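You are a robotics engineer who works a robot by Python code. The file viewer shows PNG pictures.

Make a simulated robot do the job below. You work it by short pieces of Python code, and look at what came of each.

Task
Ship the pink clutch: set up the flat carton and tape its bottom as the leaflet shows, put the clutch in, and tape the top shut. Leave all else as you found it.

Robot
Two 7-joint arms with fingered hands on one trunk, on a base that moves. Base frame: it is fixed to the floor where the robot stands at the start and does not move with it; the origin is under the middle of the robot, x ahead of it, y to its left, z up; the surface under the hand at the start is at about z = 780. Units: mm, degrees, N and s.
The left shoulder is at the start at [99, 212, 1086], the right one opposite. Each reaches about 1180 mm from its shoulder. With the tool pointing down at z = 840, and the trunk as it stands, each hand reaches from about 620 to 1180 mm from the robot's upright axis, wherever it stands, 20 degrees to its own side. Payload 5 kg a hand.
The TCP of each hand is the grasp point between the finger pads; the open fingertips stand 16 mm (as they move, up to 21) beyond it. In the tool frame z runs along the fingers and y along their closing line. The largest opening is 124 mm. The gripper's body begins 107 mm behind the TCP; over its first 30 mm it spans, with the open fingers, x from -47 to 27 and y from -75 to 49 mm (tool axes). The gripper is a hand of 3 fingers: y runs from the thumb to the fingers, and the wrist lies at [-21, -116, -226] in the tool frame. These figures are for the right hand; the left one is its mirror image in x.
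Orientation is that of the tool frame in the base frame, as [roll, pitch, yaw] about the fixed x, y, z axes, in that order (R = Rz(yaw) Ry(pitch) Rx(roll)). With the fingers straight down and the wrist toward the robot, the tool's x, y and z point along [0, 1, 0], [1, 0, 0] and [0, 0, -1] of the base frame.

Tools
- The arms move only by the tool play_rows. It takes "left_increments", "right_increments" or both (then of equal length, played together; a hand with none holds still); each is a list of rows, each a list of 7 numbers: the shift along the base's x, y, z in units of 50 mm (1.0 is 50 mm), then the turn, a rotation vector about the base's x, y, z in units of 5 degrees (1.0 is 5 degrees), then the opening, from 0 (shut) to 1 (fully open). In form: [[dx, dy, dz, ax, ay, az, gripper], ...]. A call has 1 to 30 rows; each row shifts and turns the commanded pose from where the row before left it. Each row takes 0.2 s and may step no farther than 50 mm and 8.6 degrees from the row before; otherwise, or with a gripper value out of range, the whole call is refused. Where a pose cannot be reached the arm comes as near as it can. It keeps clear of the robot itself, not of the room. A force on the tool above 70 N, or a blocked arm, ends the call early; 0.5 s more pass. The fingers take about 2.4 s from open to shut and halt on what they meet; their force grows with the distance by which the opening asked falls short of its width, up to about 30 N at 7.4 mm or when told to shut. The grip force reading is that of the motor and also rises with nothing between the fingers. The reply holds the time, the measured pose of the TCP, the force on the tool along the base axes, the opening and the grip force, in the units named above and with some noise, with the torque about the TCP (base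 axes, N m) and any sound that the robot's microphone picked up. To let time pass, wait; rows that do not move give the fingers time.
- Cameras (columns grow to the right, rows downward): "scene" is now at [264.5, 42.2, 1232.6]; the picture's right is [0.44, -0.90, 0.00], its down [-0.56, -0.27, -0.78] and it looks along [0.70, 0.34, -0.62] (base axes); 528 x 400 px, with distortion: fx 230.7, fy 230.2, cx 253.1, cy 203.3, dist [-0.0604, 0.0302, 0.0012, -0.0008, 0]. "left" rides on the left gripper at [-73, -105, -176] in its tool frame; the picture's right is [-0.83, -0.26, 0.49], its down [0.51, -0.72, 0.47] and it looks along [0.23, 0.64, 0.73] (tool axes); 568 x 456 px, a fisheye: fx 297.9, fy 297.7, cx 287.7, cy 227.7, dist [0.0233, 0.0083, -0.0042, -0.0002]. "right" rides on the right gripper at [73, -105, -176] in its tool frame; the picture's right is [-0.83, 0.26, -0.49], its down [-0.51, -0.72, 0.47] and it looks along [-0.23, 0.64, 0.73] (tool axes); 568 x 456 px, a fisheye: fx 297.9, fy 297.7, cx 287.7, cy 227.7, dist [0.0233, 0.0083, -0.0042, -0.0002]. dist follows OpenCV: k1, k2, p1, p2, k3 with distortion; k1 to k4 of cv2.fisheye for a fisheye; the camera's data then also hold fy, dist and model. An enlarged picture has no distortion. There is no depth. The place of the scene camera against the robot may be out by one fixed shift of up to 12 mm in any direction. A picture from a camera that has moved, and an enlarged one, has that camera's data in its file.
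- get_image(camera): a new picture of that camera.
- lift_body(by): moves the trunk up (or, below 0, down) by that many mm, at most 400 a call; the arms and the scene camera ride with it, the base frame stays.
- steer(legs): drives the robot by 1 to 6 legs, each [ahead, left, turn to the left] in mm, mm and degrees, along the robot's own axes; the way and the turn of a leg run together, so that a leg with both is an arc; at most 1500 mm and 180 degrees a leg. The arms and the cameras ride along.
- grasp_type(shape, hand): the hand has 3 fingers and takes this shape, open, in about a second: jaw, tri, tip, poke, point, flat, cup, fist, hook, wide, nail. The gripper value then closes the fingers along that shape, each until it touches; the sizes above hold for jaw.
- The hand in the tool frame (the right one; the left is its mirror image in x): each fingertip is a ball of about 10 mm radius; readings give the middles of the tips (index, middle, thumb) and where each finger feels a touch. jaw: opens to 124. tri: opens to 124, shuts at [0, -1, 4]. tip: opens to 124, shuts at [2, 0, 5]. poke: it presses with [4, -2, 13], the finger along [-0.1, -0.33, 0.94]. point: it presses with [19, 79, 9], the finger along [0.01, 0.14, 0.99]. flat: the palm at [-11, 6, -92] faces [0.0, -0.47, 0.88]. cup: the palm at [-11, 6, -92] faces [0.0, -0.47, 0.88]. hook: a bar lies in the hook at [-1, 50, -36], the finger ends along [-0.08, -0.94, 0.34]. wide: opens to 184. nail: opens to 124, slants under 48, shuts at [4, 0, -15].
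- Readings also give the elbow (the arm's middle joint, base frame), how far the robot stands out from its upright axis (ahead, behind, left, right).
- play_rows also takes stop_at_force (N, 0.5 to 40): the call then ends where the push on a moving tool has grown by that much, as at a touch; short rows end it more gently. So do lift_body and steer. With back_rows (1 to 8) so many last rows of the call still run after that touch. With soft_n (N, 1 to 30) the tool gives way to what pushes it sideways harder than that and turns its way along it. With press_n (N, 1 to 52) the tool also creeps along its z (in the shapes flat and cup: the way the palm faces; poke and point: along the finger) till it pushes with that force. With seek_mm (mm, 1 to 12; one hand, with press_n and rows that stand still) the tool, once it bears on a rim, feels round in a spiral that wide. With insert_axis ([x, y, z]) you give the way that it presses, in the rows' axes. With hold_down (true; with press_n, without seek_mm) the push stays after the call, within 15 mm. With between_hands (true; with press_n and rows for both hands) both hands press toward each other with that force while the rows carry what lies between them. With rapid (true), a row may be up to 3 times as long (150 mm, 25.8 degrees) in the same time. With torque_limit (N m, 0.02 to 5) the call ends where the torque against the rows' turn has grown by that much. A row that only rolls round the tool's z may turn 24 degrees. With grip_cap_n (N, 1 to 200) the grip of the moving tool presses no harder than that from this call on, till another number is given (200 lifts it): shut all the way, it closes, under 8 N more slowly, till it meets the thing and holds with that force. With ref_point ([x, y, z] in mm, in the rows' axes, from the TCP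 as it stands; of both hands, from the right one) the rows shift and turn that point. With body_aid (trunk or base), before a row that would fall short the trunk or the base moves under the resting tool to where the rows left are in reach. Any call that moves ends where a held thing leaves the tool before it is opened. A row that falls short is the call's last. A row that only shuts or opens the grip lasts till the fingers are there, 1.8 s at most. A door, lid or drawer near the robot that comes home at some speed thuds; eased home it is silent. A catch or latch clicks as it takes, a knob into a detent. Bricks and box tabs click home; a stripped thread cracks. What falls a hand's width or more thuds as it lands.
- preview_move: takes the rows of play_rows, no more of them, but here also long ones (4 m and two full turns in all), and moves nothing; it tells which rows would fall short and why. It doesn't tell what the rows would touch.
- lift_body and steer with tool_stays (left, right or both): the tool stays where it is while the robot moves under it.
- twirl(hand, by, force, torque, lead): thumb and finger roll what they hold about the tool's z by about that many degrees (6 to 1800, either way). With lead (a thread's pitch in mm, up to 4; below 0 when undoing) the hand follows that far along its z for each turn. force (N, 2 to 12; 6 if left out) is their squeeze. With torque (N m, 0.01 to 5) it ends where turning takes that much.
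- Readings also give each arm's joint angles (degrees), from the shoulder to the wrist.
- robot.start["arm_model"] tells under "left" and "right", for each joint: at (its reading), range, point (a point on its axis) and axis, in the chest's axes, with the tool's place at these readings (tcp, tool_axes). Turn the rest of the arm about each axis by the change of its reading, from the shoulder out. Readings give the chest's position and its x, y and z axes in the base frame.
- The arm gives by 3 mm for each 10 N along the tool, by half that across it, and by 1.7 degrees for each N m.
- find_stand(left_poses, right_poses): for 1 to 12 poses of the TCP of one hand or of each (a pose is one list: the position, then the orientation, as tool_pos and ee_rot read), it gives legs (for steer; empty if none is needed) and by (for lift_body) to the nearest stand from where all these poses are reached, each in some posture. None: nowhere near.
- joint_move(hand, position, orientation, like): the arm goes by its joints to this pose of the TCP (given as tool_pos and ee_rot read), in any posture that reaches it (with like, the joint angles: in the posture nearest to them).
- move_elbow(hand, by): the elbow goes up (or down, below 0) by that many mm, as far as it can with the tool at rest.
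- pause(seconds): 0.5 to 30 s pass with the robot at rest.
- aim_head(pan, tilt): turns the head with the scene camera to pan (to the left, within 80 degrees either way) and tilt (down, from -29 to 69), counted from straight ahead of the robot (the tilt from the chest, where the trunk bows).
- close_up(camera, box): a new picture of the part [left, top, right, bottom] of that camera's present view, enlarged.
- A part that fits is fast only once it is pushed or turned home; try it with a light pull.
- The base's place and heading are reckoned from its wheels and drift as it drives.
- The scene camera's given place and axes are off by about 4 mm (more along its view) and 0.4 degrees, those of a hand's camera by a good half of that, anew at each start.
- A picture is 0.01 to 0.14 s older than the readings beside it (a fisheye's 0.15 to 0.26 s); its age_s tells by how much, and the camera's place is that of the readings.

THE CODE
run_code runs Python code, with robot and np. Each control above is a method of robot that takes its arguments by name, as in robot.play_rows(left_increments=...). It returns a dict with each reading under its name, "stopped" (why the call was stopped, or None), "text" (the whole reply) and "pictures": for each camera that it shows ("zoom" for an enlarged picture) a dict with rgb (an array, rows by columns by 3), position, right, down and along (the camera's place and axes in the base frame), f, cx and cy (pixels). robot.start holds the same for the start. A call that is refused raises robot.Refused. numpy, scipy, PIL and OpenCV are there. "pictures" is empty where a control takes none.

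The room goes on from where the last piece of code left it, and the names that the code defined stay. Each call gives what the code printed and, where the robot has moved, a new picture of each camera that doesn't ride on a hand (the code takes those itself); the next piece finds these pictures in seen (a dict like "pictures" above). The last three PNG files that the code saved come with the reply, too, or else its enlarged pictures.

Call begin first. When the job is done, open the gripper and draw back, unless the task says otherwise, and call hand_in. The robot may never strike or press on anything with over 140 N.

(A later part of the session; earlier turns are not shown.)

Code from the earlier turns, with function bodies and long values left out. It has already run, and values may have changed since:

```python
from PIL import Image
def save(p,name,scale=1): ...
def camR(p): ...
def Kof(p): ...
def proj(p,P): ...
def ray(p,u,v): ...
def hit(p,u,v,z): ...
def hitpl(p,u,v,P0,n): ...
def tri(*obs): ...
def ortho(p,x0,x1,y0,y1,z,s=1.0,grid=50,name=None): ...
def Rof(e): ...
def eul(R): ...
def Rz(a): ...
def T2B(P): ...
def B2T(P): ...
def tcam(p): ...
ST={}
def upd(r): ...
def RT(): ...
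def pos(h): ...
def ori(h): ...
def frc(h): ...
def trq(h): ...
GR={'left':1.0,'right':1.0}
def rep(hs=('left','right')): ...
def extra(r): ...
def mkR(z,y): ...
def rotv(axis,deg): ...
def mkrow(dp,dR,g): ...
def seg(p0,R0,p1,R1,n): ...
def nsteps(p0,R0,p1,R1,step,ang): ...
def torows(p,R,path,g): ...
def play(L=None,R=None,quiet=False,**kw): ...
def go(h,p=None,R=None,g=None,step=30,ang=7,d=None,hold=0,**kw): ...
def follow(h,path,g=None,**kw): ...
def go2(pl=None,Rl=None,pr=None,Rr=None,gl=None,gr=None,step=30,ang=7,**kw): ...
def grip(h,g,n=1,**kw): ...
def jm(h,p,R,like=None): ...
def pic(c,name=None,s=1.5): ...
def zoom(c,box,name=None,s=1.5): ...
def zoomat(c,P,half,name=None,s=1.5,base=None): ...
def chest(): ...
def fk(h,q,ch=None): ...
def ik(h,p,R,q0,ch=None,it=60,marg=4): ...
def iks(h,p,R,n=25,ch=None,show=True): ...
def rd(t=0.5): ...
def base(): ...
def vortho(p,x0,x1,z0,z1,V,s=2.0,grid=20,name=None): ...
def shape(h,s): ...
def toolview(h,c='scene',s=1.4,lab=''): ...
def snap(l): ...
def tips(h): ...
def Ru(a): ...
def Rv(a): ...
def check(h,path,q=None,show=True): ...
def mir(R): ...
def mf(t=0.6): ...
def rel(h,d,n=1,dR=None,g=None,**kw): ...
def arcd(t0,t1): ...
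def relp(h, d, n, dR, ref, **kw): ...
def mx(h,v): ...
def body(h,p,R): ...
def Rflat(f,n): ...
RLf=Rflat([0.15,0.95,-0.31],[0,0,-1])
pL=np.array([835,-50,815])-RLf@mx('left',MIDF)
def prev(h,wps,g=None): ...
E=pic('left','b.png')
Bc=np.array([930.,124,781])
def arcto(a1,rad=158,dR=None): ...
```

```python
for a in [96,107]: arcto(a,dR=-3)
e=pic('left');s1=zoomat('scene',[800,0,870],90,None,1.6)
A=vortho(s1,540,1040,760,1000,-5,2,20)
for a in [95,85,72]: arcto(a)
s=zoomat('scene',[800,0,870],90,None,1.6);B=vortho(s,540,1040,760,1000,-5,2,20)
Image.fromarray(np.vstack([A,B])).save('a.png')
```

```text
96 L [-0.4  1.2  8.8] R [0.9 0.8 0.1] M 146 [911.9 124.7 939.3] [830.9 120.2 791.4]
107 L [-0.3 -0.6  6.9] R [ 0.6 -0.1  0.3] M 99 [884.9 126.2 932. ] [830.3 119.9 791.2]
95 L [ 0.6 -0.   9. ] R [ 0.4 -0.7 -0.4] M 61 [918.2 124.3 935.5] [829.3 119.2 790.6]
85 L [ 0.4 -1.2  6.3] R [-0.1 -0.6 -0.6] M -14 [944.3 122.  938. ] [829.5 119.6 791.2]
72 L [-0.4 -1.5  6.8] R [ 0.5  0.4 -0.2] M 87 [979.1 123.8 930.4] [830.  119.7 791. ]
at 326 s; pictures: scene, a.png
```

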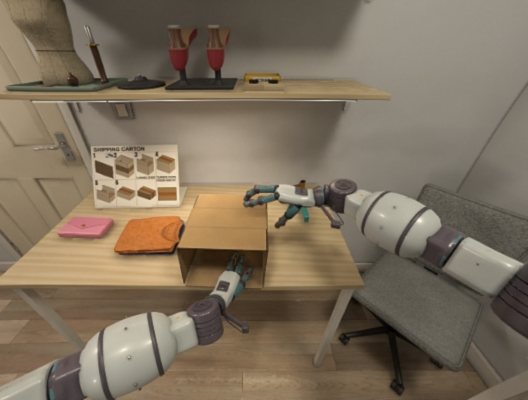

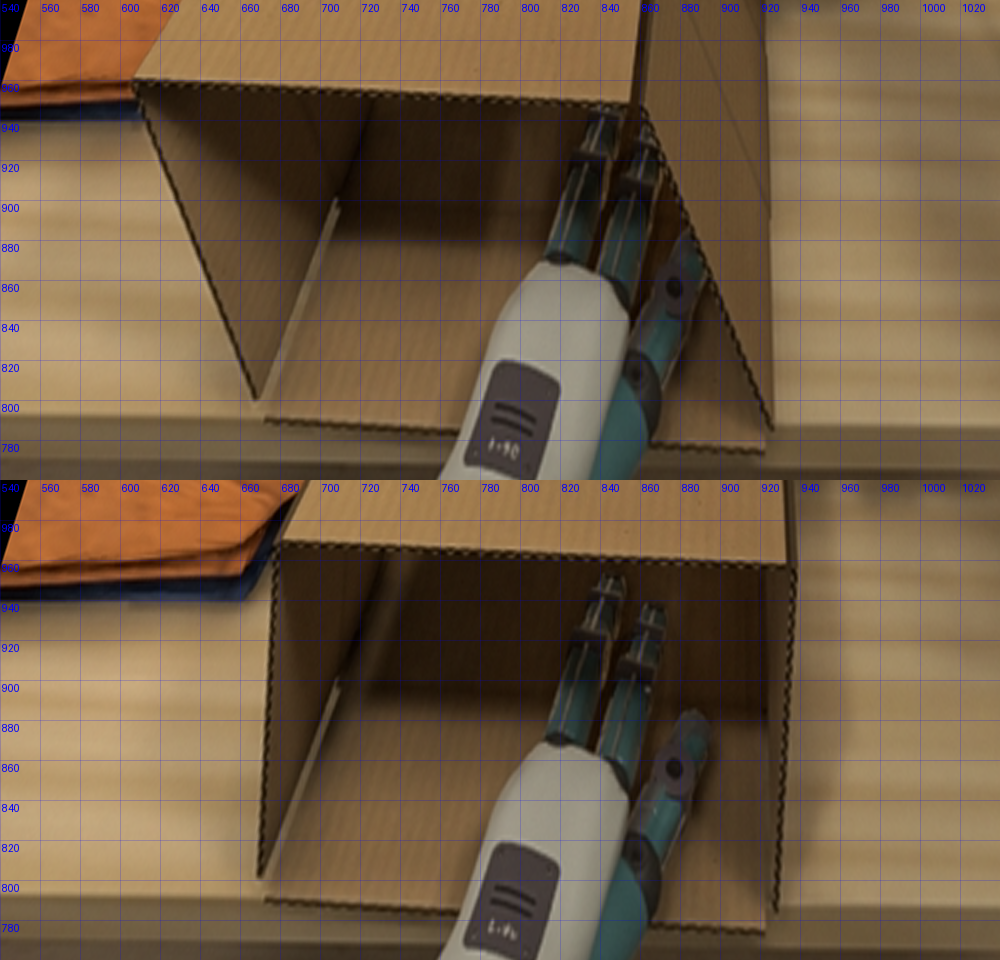

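```python
for a in [90,102,109.7]: arcto(a)
for a in [95,72]: arcto(a)
s=zoomat('scene',[800,0,870],90,None,1.6);B=vortho(s,540,1040,760,1000,-5,2,20,'a.png')
E=pic('left');vortho(E,640,1000,760,1000,-5,2,20,'b.png');
```

```text
90 L [ 0.4 -0.9  7.4] R [0.7 0.6 0.2] M 119 [929.5 125.4 939.8] [830.  119.4 791. ]
102 L [ 0.3 -1.   7.2] R [ 1.  -0.5  0.4] M 171 [894.2 123.3 938.4] [829.7 119.9 790.8]
109.7 L [-0.1 -1.4  6.8] R [0.8 0.2 0.4] M 135 [875.8 124.3 929.2] [829.6 120.  790.5]
95 L [0.6 0.4 6.9] R [ 0.1  0.1 -0.1] M 9 [919.  124.8 936.2] [829.7 121.  791.9]
72 L [ 0.1 -0.2  6.6] R [ 1.6 -0.1  0.8] M 203 [978.1 123.7 931.3] [829.7 120.7 791.8]
at 343 s; pictures: scene, a.png, b.png
```

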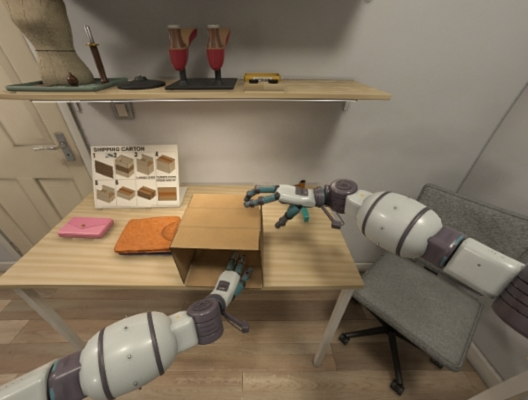

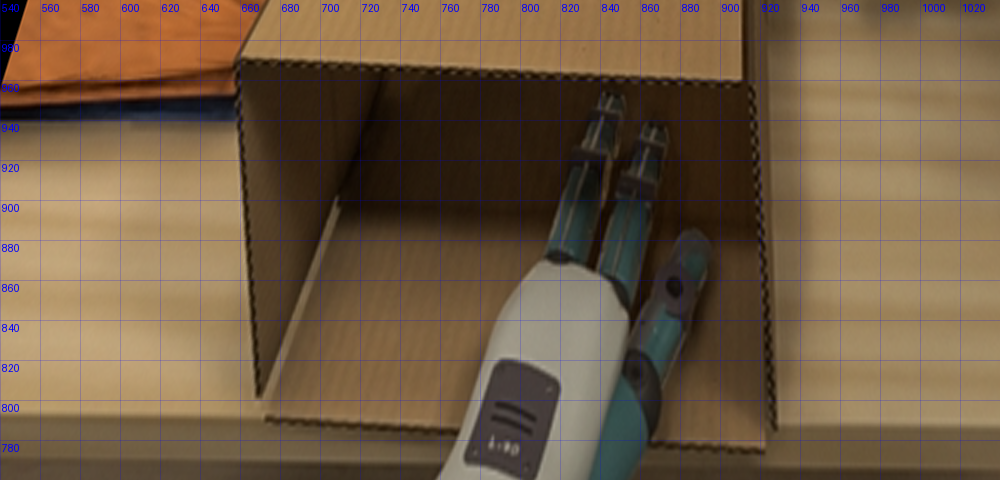

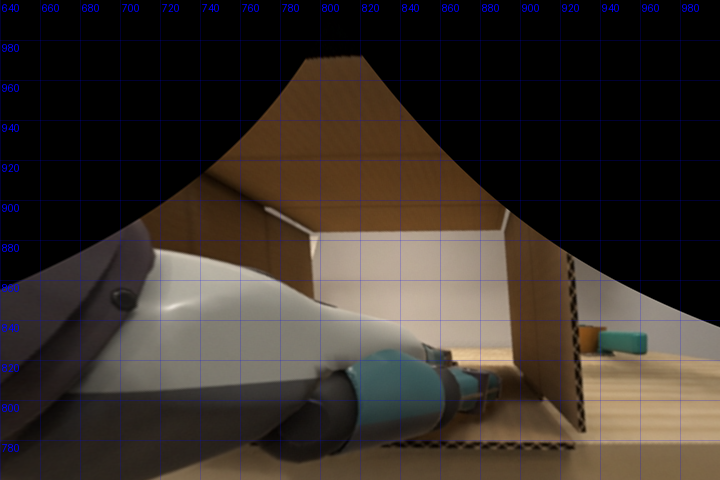

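```python
rd(20)
s=zoomat('scene',[800,0,870],90,None,1.6);B=vortho(s,540,1040,760,1000,-5,2,20,'a.png')
```

```text
at 366 s; pictures: scene, a.png
```

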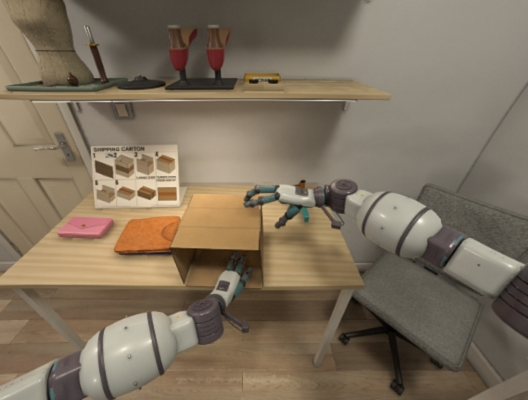

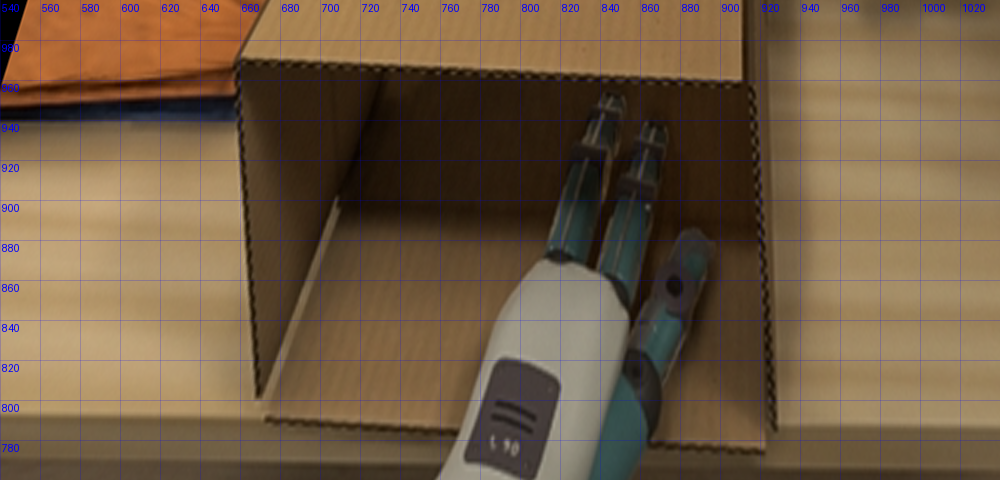

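```python
go('left',d=[0,0,15],step=5,quiet=True);go('left',d=[-10,-170,20],step=20,quiet=True)
go('right',d=[110,-40,20],quiet=True)
S=pic('scene');s=zoomat('scene',[800,100,870],100,'a.png',1.6)
RRp=Ru(8)@mkR([0,1,0],[-1,0,0]);RLp=mir(RRp)
def standpath(p0,R0,p1,n=18):
    out=[]
    for i in range(1,n+1):
        a=90*i/n;f=i/n
        p=p0+(p1-p0)*f;p[2]=780+262*np.sin(np.radians(a))+92*np.cos(np.radians(a))+25
        out.append((p,Ru(-a)@R0))
    return out
for h,R0,p0,p1 in(('right',RRp,np.array([925,20,870.]),np.array([990,190,1040.])),('left',RLp,np.array([665,25,870.]),np.array([730,190,1040.]))):
    o=iks(h,p0-[0,60,0],R0,40,show=False)
    for m,q,pts in o[:8]:
        print(np.round(q),end=' ');check(h,[(p0,R0)]+standpath(p0,R0,p1),q)
rep()
```

```text
[  19.   26.  -30.  116. -126.    1.   52.] check right err 0.1 margin 4 q [  82.    2.   -4.   68. -135.  111.  110.] elbow [1121. -196. 1059.]
[ 19.  27. -31. 116. -29.  -0. -46.] check right err 0.2 margin 23 q [102.  30. -67.  68. 101. -76. -59.] elbow [1318. -200. 1208.]
[ 19.  27. -31. 116. -24.  -0. -51.] check right err 0.1 margin 23 q [100.  30. -62.  68.  98. -78. -59.] elbow [1312. -199. 1193.]
[ 71.  48. -99. 116. -75. -49.  30.] check right err 0.1 margin 6 q [ 126.   31. -111.   68.  137.  -56.  -71.] elbow [1320. -203. 1358.]
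[ 19.  27. -31. 116.   1.  -0. -76.] check right err 0.1 margin 23 q [ 90.  23. -41.  68.  81. -90. -59.] elbow [1266. -198. 1126.]
[ 20.  28. -33. 116. -79.  -2.   6.] check right err 0.1 margin 23 q [118.  33. -95.  68. 123. -63. -65.] elbow [1331. -202. 1304.]
[ 20.  27. -32. 116. -62.  -1. -12.] check right err 0.1 margin 23 q [115.  33. -91.  68. 120. -64. -64.] elbow [1332. -201. 1290.]
[ 66.  48. -92. 116. -76. -45.  28.] check right err 0.1 margin 9 q [ 126.   31. -111.   68.  137.  -57.  -71.] elbow [1321. -203. 1356.]
[  9.  32.  -7. 113. -49.  20. -16.] check left err 0.1 margin 5 q [ 128.   35. -115.   68.  141.  -58.  -76.] elbow [ 431. -217. 1365.]
[  9.  34.  -9. 113. -43.  18. -21.] check left err 0.2 margin 5 q [ 128.   35. -115.   68.  141.  -58.  -76.] elbow [ 431. -217. 1365.]
[  8.  21.   1. 113. -68.  29.  -2.] check left err 0.1 margin 17 q [  86.   22.  -28.   68. -106.   98.  116.] elbow [ 515. -205. 1098.]
[  73.   67. -101.  113.  -96.  -47.   57.] check left err 0.2 margin 5 q [ 128.   35. -115.   68.  141.  -58.  -76.] elbow [ 431. -217. 1365.]
[  8.  19.   3. 113. -72.  32.   0.] check left err 0.1 margin 16 q [  85.   21.  -26.   68. -108.   99.  116.] elbow [ 522. -205. 1094.]
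[ 10.  39. -13. 113. -24.  15. -37.] check left err 0.2 margin 25 q [ 121.   37. -103.   68.  130.  -62.  -71.] elbow [ 420. -217. 1326.]
[  46.   66.  -68.  113. -105.  -35.   61.] check left err 0.2 margin 5 q [ 128.   35. -115.   68.  141.  -58.  -76.] elbow [ 431. -217. 1365.]
[  25.   58.  -40.  113. -122.  -23.   71.] check left err 0.2 margin 18 q [  87.   23.  -30.   68. -104.   97.  117.] elbow [ 508. -206. 1103.]
t 374.3 stopped: None
  left p [ 816.3 -163.3  746.5] z [0.05, 0.37, -0.93] y [0.15, 0.92, 0.37] F [0.2 0.4 0.5] T [0.02, 0.01, -0.02] gap 118.8 gf 0.1 q [43, 48, -70, 129, -23, -68, 77]
  right p [1038.5   81.3 1003.9] z [-0.68, 0.18, -0.71] y [-0.72, -0.01, 0.69] F [-0.8  0.1  0. ] T [-0.01, 0.01, 0.02] gap 116.5 gf 0.1 q [82, 51, -65, 83, -27, 54, 85]
at 376 s; pictures: scene, a.png
```

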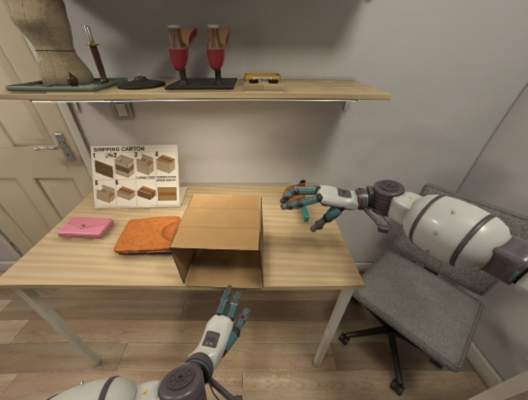

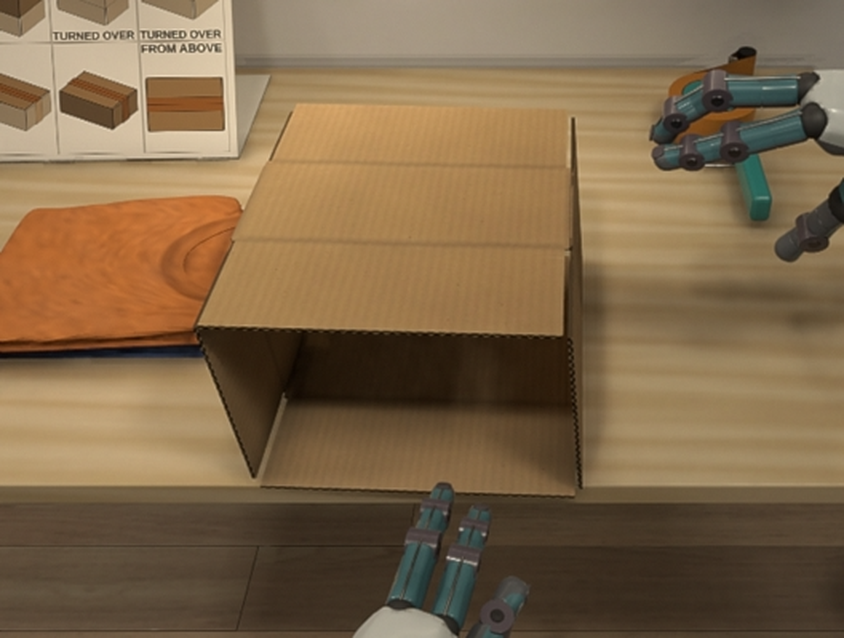

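```python
shape('left','jaw');grip('left',0.4,quiet=True);grip('right',0.4,quiet=True)
p0r=np.array([923,15,870.]);p1r=np.array([990,190,1040.]);p0l=np.array([663,25,870.]);p1l=np.array([730,190,1040.])
prev('right',[([1030,-60,950],ori('right')),(p0r+[40,-80,20],RRp),(p0r+[0,-70,0],RRp),(p0r,RRp)]+standpath(p0r,RRp,p1r))
prev('left',[([700,-120,830],ori('left')),(p0l+[0,-90,0],RLp),(p0l,RLp)]+standpath(p0l,RLp,p1l))
prev('left',[(p0l+[0,-90,0],RLp),(p0l,RLp)]+standpath(p0l,RLp,p1l))
```

```text
every row is in reach
right fingertips at the last pose, as now bent (base frame): [[1416.0, -62.0, 1059.0], [1423.0, -39.0, 1063.0], [1484.0, -75.0, 1063.0]]
every row is in reach
left fingertips at the last pose, as now bent (base frame): [[1231.0, -6.0, 1061.0], [1239.0, 15.0, 1064.0], [1167.0, 21.0, 1064.0]]
every row is in reach
left fingertips at the last pose, as now bent (base frame): [[1231.0, -6.0, 1061.0], [1239.0, 15.0, 1064.0], [1167.0, 21.0, 1064.0]]
at 383 s; pictures: scene
```

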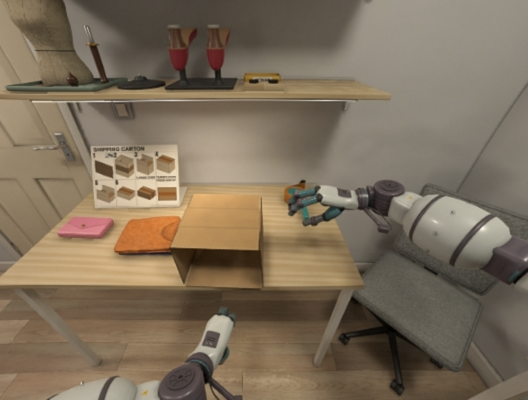

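```python
go('right',[1030,-60,950],quiet=True);go('right',p0r+[40,-80,20],RRp,quiet=True);go('right',p0r+[0,-70,0],RRp,quiet=True)
go('left',[720,-130,830],quiet=True);go('left',p0l+[0,-90,0],RLp,hold=2,quiet=True);rep()
EL=pic('left','b.png');ER=pic('right','c.png');s=zoomat('scene',[800,0,870],100,'a.png',1.6)
```

```text
t 394.2 stopped: None
  left p [662.8 -64.8 870.7] z [0.0, 0.99, 0.14] y [1.0, -0.0, 0.0] F [ 0.2 -0.   0.5] T [0.03, -0.03, 0.01] gap 50.0 gf 0.1 q [52, 69, -78, 116, -102, -41, 58]
  right p [923.1 -55.9 869.9] z [0.0, 0.99, 0.14] y [-1.0, 0.0, -0.0] F [-0.4 -0.5 -0.3] T [0.0, 0.0, 0.01] gap 49.6 gf 0.1 q [48, 46, -72, 117, -79, -34, 22]
at 394 s; pictures: scene, b.png, c.png, a.png
```

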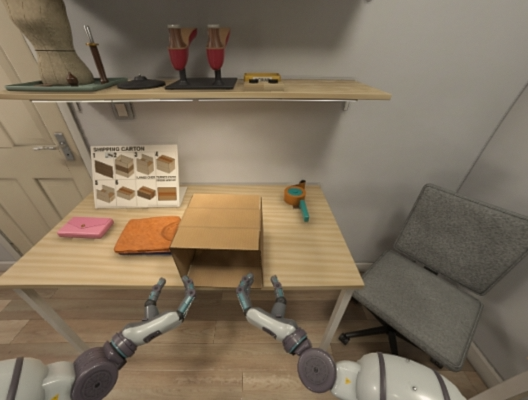

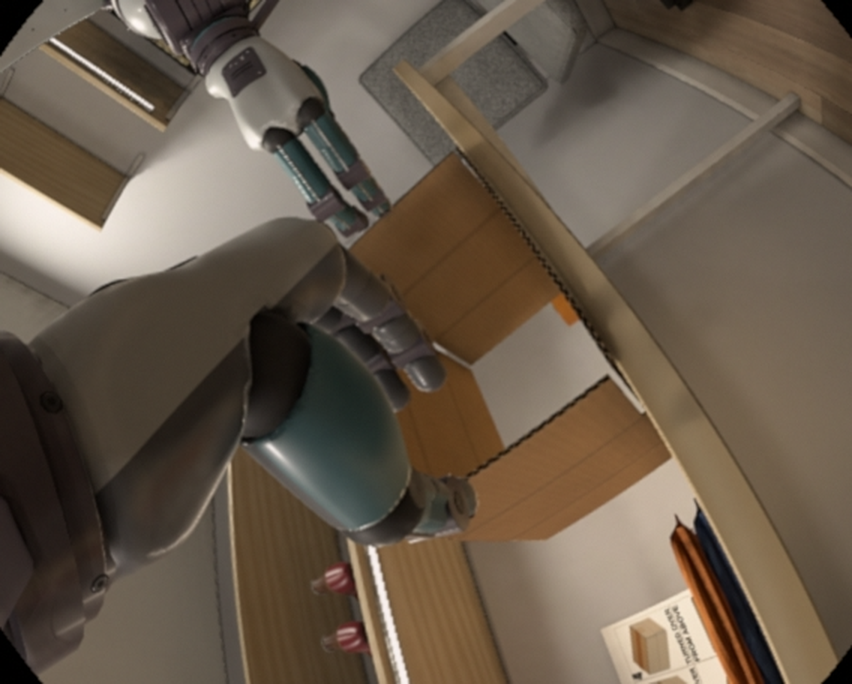

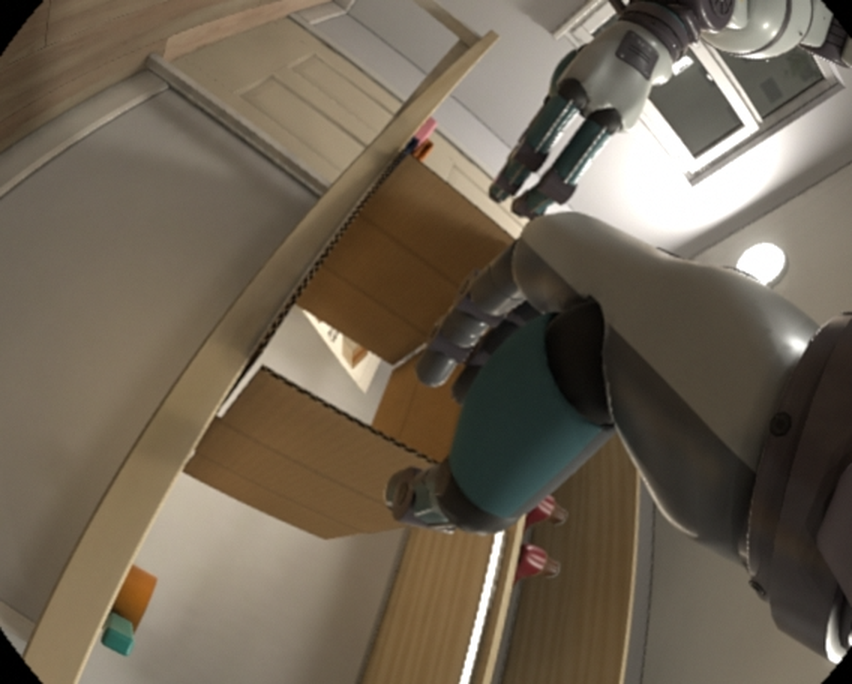

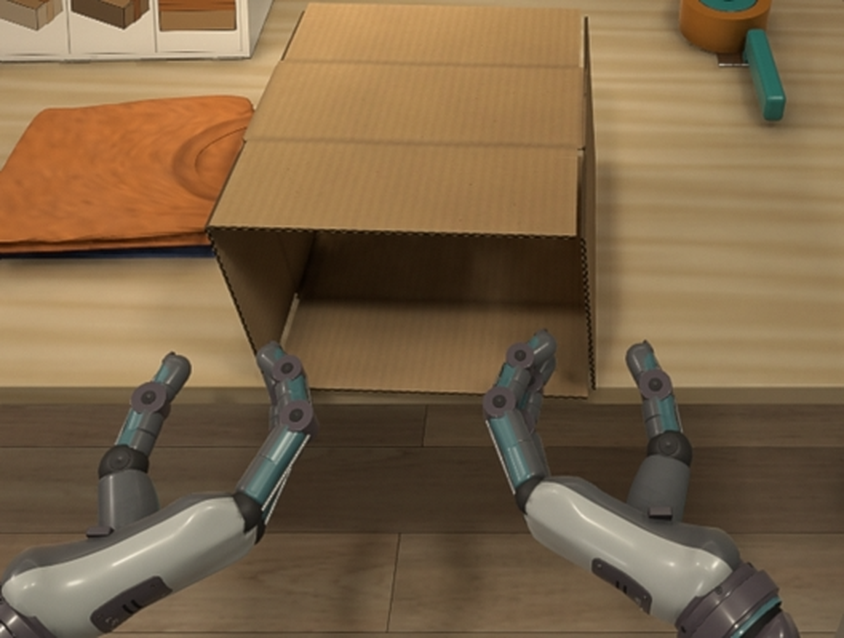

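```python
a=tri((EL,609/1.5,378/1.5),(ER,410/1.5,157/1.5));b=tri((ER,264/1.5,367/1.5),(EL,458/1.5,153/1.5));print(a,b)
print(hitpl(EL,470/1.5,474/1.5,a[0],[0,1,0]),hitpl(ER,437/1.5,461/1.5,b[0],[0,1,0]))
print(hitpl(s,209/1.6,229/1.6,a[0],[0,1,0]),hitpl(s,583/1.6,238/1.6,b[0],[0,1,0]),hitpl(s,594/1.6,388/1.6,b[0],[0,1,0]))
```

```text
(array([665.1,  -7.4, 789.3]), array([0.7, 0.7])) (array([922.7, -18.5, 786.8]), array([0.6, 0.6]))
[659.9  -7.4 886. ] [914.  -18.5 897.6]
[660.8  -7.4 970.3] [915.1 -18.5 971.1] [926.5 -18.5 805.7]
at 394 s; pictures: none, as the robot has not moved
```

```python
RRp2=Rz(-2.5)@RRp;RLp2=Rz(-2.5)@RLp
go2([660,-40,874],RLp2,[915,-50,874],RRp2,quiet=True)
go2([662.5,20,874],RLp2,[917.5,9,874],RRp2,step=12,quiet=True)
play(L=[[0]*6+[0.12]],R=[[0]*6+[0.12]],grip_cap_n=14,quiet=True)
play(L=[[0]*6+[0]]*3,R=[[0]*6+[0]]*3,grip_cap_n=14);rep()
print(ST['left_fingertips'],ST['right_fingertips'])
s=zoomat('scene',[800,0,870],100,'a.png',1.6)
```

```text
>> left_mean force: [-0.19, 0.31, 0.21]
   >> left_touch: [[-8.1, 1.2, 5.5], [15.2, -0.2, 2.9], [0.3, -2.6, 4.2]]
   >> right_mean force: [0.47, -0.01, 0.25]
   >> right_touch: [[7.5, 1.2, 4.1], [-15.3, 2.6, 4.5], [0.6, -2.5, 3.7]]
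   >> left joints allow a turn about the tool's z of: [20.0, -140.0]
   >> right joints allow a turn about the tool's z of: [160.0, -180.0]
t 401.0 stopped: None
  left p [662.2  19.6 875.7] z [0.04, 0.99, 0.14] y [1.0, -0.04, 0.0] F [-0.1  0.2  0.6] T [0.0, -0.04, 0.0] gap 0.0 gf 13.7 q [60, 64, -78, 107, -108, -36, 69]
  right p [920.6   9.9 874. ] z [0.05, 0.99, 0.14] y [-1.0, 0.05, -0.0] F [1.3 0.4 0.3] T [0.03, 0.02, -0.02] gap 0.8 gf 13.8 q [52, 42, -69, 111, -75, -32, 21]
[[-7.9, 8.1, 4.6], [14.6, 8.0, 3.2], [-0.1, -11.5, 3.7]] [[9.8, 8.0, 4.9], [-15.0, 10.1, 5.1], [0.1, -9.6, 2.6]]
at 401 s; pictures: scene, a.png
```

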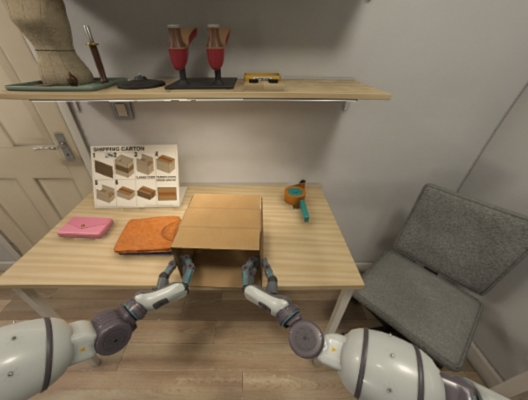

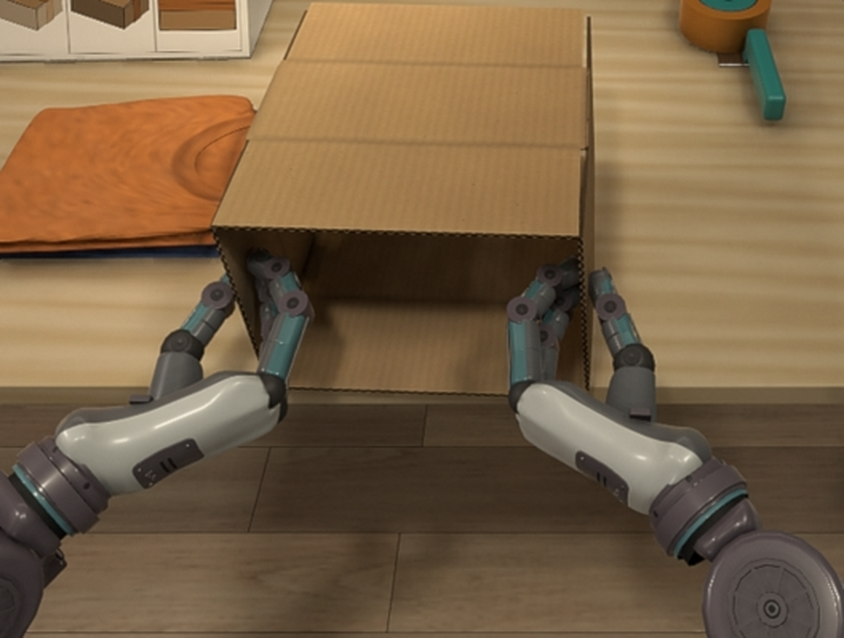

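```python
def both(pathM,M0,**kw):
    # pathM: list of (M,Q): rigid motion of both hands about M0
    out={}
    for h in('left','right'):
        p,R=pos(h),ori(h);out[h]=torows(p,R,[(M+Q@(p-M0),Q@R) for M,Q in pathM],GR[h])
    return play(L=out['left'],R=out['right'],**kw)
M0=(pos('left')+pos('right'))/2
both([(M0+np.array([6,4,8])*i,Rz(0.5*i)) for i in range(1,6)],M0,quiet=True);print(mf())
M1=(pos('left')+pos('right'))/2
def sp(a):
    f=a/90;p=M1+(np.array([860,190,0])-M1)*f;p[2]=780+262*np.sin(np.radians(a))+92*np.cos(np.radians(a))+40;return p
both([(sp(a),Ru(-a)) for a in np.arange(3,46,3)],M1);print(mf());rep()
s=zoomat('scene',[850,150,950],120,'a.png',1.6)
```

```text
(array([ 0.1,  0. , -0.1]), array([-0.3,  0.3, -0.4]))
   >> left_touch: [[-8.2, 0.4, 4.2], [14.5, 1.6, 3.2], [-1.3, -2.7, 3.9]]
   >> right_touch: [[7.6, 1.3, 3.6], [-14.6, 0.5, 3.7], [1.0, -1.9, 4.2]]
   >> left joints allow a turn about the tool's z of: [0.0, -240.0]
   >> right joints allow a turn about the tool's z of: [230.0, -20.0]
(array([-0.2,  0.6, -1.3]), array([ 1.4,  0.7, -1.1]))
t 407.2 stopped: None
  left p [ 712.8  113.1 1068.3] z [0.0, 0.8, -0.6] y [1.0, -0.0, 0.0] F [-0.2  0.6 -1.3] T [-0.03, 0.0, -0.01] gap 0.0 gf 13.9 q [144, 53, -137, 112, 32, -6, 4]
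  right p [ 970.6  114.1 1069. ] z [-0.0, 0.8, -0.6] y [-1.0, 0.0, 0.0] F [ 1.4  0.7 -1.1] T [-0.06, -0.01, -0.02] gap 0.6 gf 14.4 q [122, 50, -108, 112, 46, -23, -14]
at 407 s; pictures: scene, a.png
```

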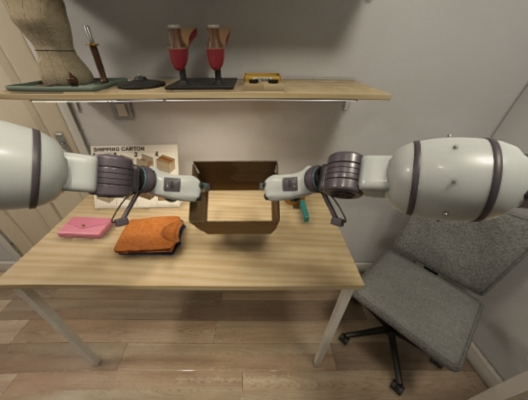

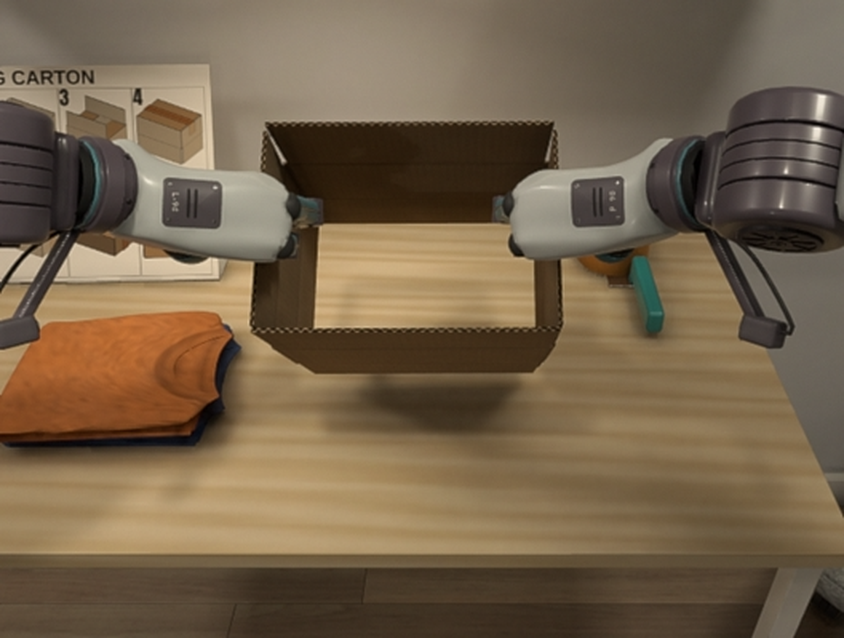

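```python
for h in('left','right'):
    r=upd(robot.move_elbow(hand=h,by=-150));extra(r)
rep()
M2=(pos('left')+pos('right'))/2
pathM=[(sp(a),Ru(-(a-45))) for a in np.arange(48,91,3)]
for h in('left','right'):
    p,R=pos(h),ori(h);prev(h,[(M+Q@(p-M2),Q@R) for M,Q in pathM])
```

```text
>> left_touch: [[-8.5, 0.0, 5.0], [15.5, 0.7, 3.6], [-0.7, -2.6, 3.8]]
   >> right_touch: [[9.2, 1.5, 3.9], [-14.5, 0.1, 3.7], [0.8, -1.7, 4.0]]
   >> left_touch: [[-9.5, 0.1, 5.3], [14.7, 0.1, 3.6], [-1.1, -3.6, 4.6]]
   >> right_touch: [[8.8, 0.9, 3.7], [-14.6, 0.6, 3.1], [1.0, -1.9, 4.1]]
t 411.5 stopped: None
  left p [ 712.3  112.9 1069.4] z [-0.0, 0.8, -0.6] y [1.0, 0.0, -0.0] F [-1.  -0.9 -0.1] T [-0.04, -0.0, 0.02] gap 0.0 gf 13.8 q [113, 62, -96, 112, 69, -24, -45]
  right p [ 970.3  114.3 1070.8] z [-0.0, 0.8, -0.6] y [-1.0, 0.0, 0.0] F [ 0.4 -0.5 -1.7] T [-0.06, 0.0, -0.03] gap 0.5 gf 15.0 q [94, 50, -73, 112, 56, -39, -39]
every row is in reach
left fingertips at the last pose, as now bent (base frame): [[1206.0, -2.0, 1075.0], [1214.0, 20.0, 1080.0], [1191.0, 11.0, 1079.0]]
every row is in reach
right fingertips at the last pose, as now bent (base frame): [[1438.0, -71.0, 1075.0], [1444.0, -48.0, 1080.0], [1458.0, -69.0, 1078.0]]
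at 412 s; pictures: scene
```

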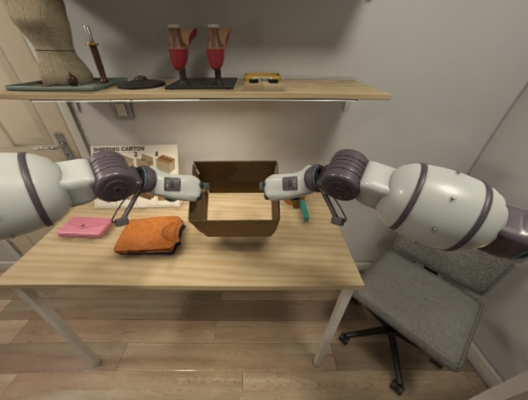

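```python
both(pathM,M2,quiet=True);rep()
s=zoomat('scene',[860,190,920],100,'a.png',1.6)
pic('left','b.png');
```

```text
t 415.1 stopped: None
  left p [ 733.6  188.7 1083.5] z [0.0, 0.14, -0.99] y [1.0, -0.0, -0.0] F [-0.4 -0.7 -1.1] T [0.01, 0.0, -0.02] gap 0.0 gf 13.7 q [117, 38, -92, 68, 123, -67, -68]
  right p [ 989.3  189.5 1081.9] z [-0.0, 0.14, -0.99] y [-1.0, 0.0, 0.01] F [-0.5 -0.  -1. ] T [0.04, 0.02, -0.01] gap 0.6 gf 14.6 q [106, 31, -72, 68, 106, -73, -60]
at 415 s; pictures: scene, a.png, b.png
```

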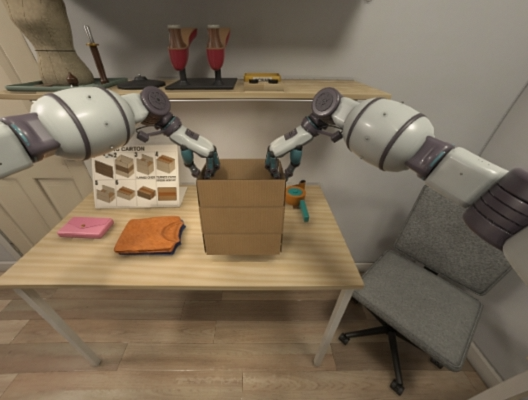

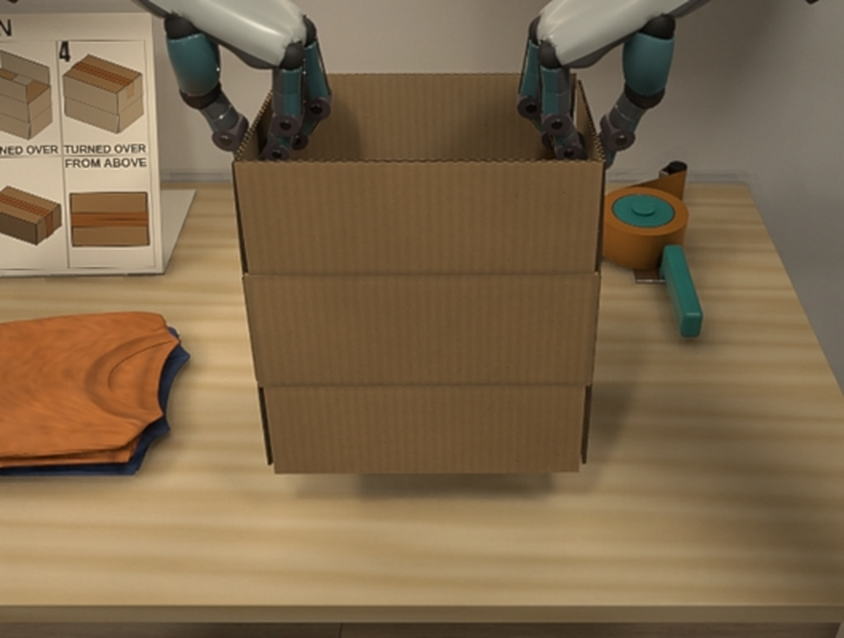

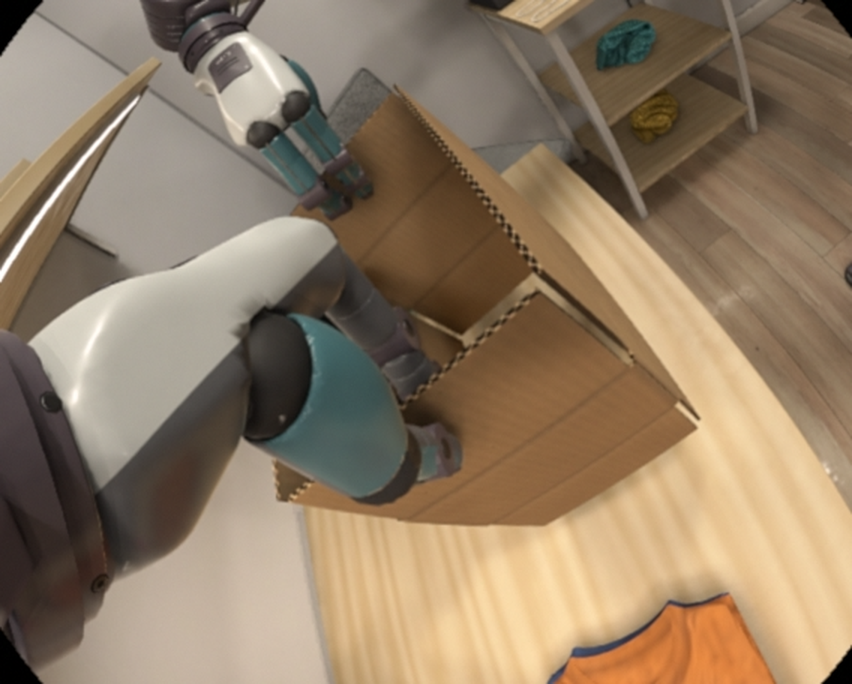

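```python
go2(pos('left')+[0,0,-25],None,pos('right')+[0,0,-25],None,step=8,quiet=True)
go2(pos('left')+[0,0,-35],None,pos('right')+[0,0,-35],None,step=2.5,stop_at_force=2.5);print(mf());rep()
s=zoomat('scene',[860,190,920],100,'a.png',1.6)
```

```text
>> left_touch: [[-7.2, -0.4, 4.4], [16.6, -0.1, 3.1], [0.8, -3.0, 3.8]]
   >> right_touch: [[7.9, 0.9, 4.1], [-15.4, 0.7, 3.4], [1.0, -2.0, 3.8]]
   >> left joints allow a turn about the tool's z of: [110.0, -220.0]
   >> right joints allow a turn about the tool's z of: [220.0, -110.0]
   >> stopped in row 9 (right hand): the force on the tool changed by as much as was asked; the commanded pose now lies on the row's line, as far along as the tool got
(array([-0.4, -0.8, -0.4]), array([ 1.1,  0.5, -1. ]))
t 419.5 stopped: None
  left p [ 731.2  186.3 1038.9] z [0.0, 0.14, -0.99] y [1.0, -0.0, 0.0] F [-0.4 -0.8 -0.4] T [0.01, -0.02, 0.01] gap 0.0 gf 14.2 q [113, 38, -91, 69, 121, -64, -69]
  right p [ 988.2  190.6 1038.5] z [-0.0, 0.14, -0.99] y [-1.0, 0.01, 0.0] F [ 1.1  0.5 -1. ] T [0.01, 0.0, -0.04] gap 0.5 gf 14.0 q [103, 31, -72, 68, 104, -71, -61]
at 420 s; pictures: scene, a.png
```

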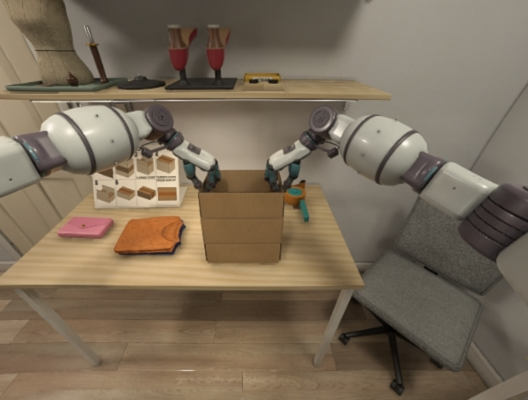

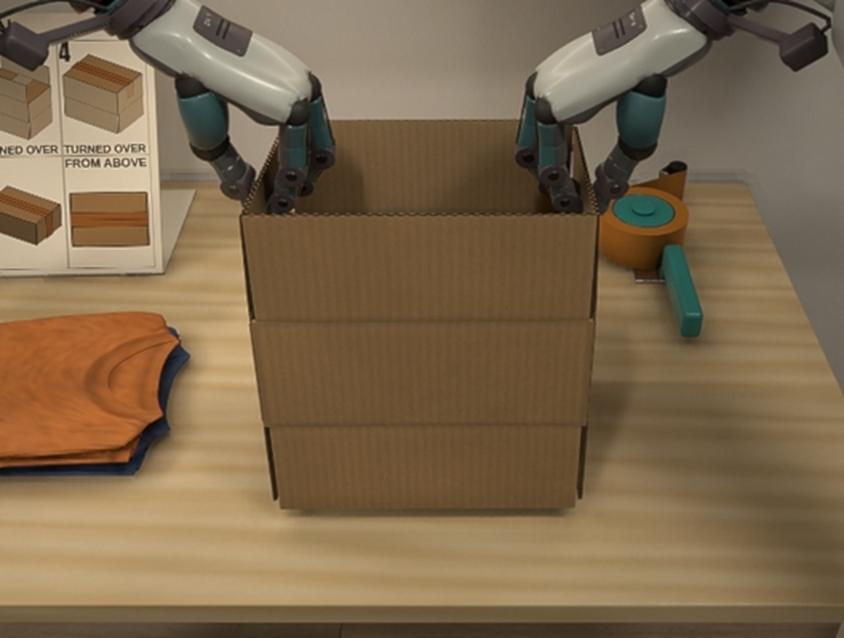

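```python
def rel2(dl,dr,n=1,**kw):
    return play(L=[mkrow(np.array(dl,float)/n,np.eye(3),GR['left'])]*n,R=[mkrow(np.array(dr,float)/n,np.eye(3),GR['right'])]*n,**kw)
for i in range(4):
    rel2([0,0,-2],[0,0,-2],1,quiet=True);fl,fr=mf(1.0);print(fl,fr,pos('left'),pos('right'))
    if fl[2]+fr[2]>1.5: break
s=zoomat('scene',[860,190,920],100,'a.png',1.6)
```

```text
[0.4 0.2 2.1] [ 0.5 -0.4  1. ] [ 731.9  188.1 1037.2] [ 989.8  189.7 1036.4]
at 421 s; pictures: scene, a.png
```

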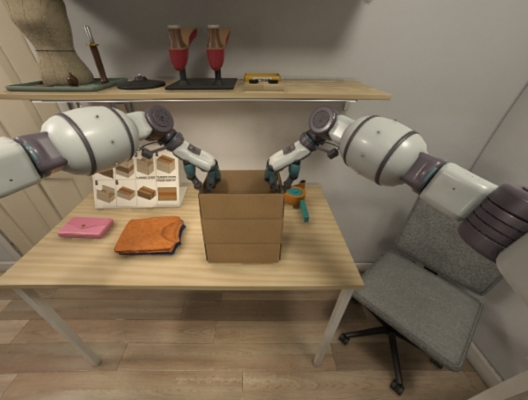

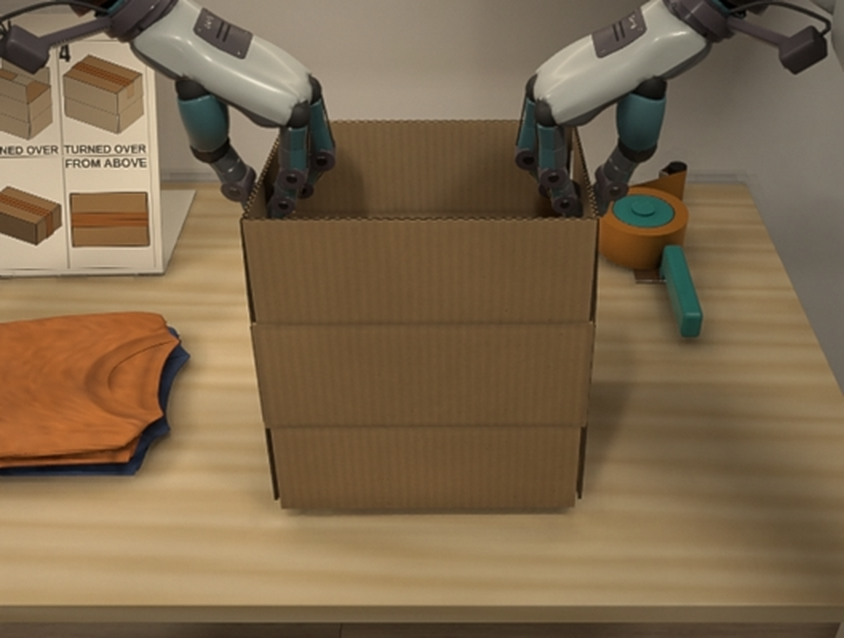

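```python
play(L=[[0]*6+[0.3]]*2,R=[[0]*6+[0.3]]*2,quiet=True)
go2(pos('left')+[0,-6,55],None,pos('right')+[0,-6,55],None,step=12,quiet=True);rep()
S=pic('scene');s=zoomat('scene',[860,190,960],80,'a.png',1.6)
ortho(s,680,1040,40,340,1064,3,20,'b.png')
EL=pic('left','c.png');ER=pic('right')
```

```text
t 424.6 stopped: None
  left p [ 732.2  183.  1090.3] z [0.0, 0.14, -0.99] y [1.0, -0.0, 0.0] F [-0.4 -0.3  0.4] T [0.01, 0.02, 0.01] gap 36.1 gf 0.0 q [117, 38, -91, 70, 121, -67, -66]
  right p [ 988.6  183.3 1091.2] z [-0.0, 0.14, -0.99] y [-1.0, 0.0, 0.0] F [-0.8  0.1  1. ] T [0.01, 0.02, 0.05] gap 37.1 gf 0.1 q [106, 32, -70, 70, 104, -74, -58]
at 425 s; pictures: scene, a.png, b.png, c.png
```

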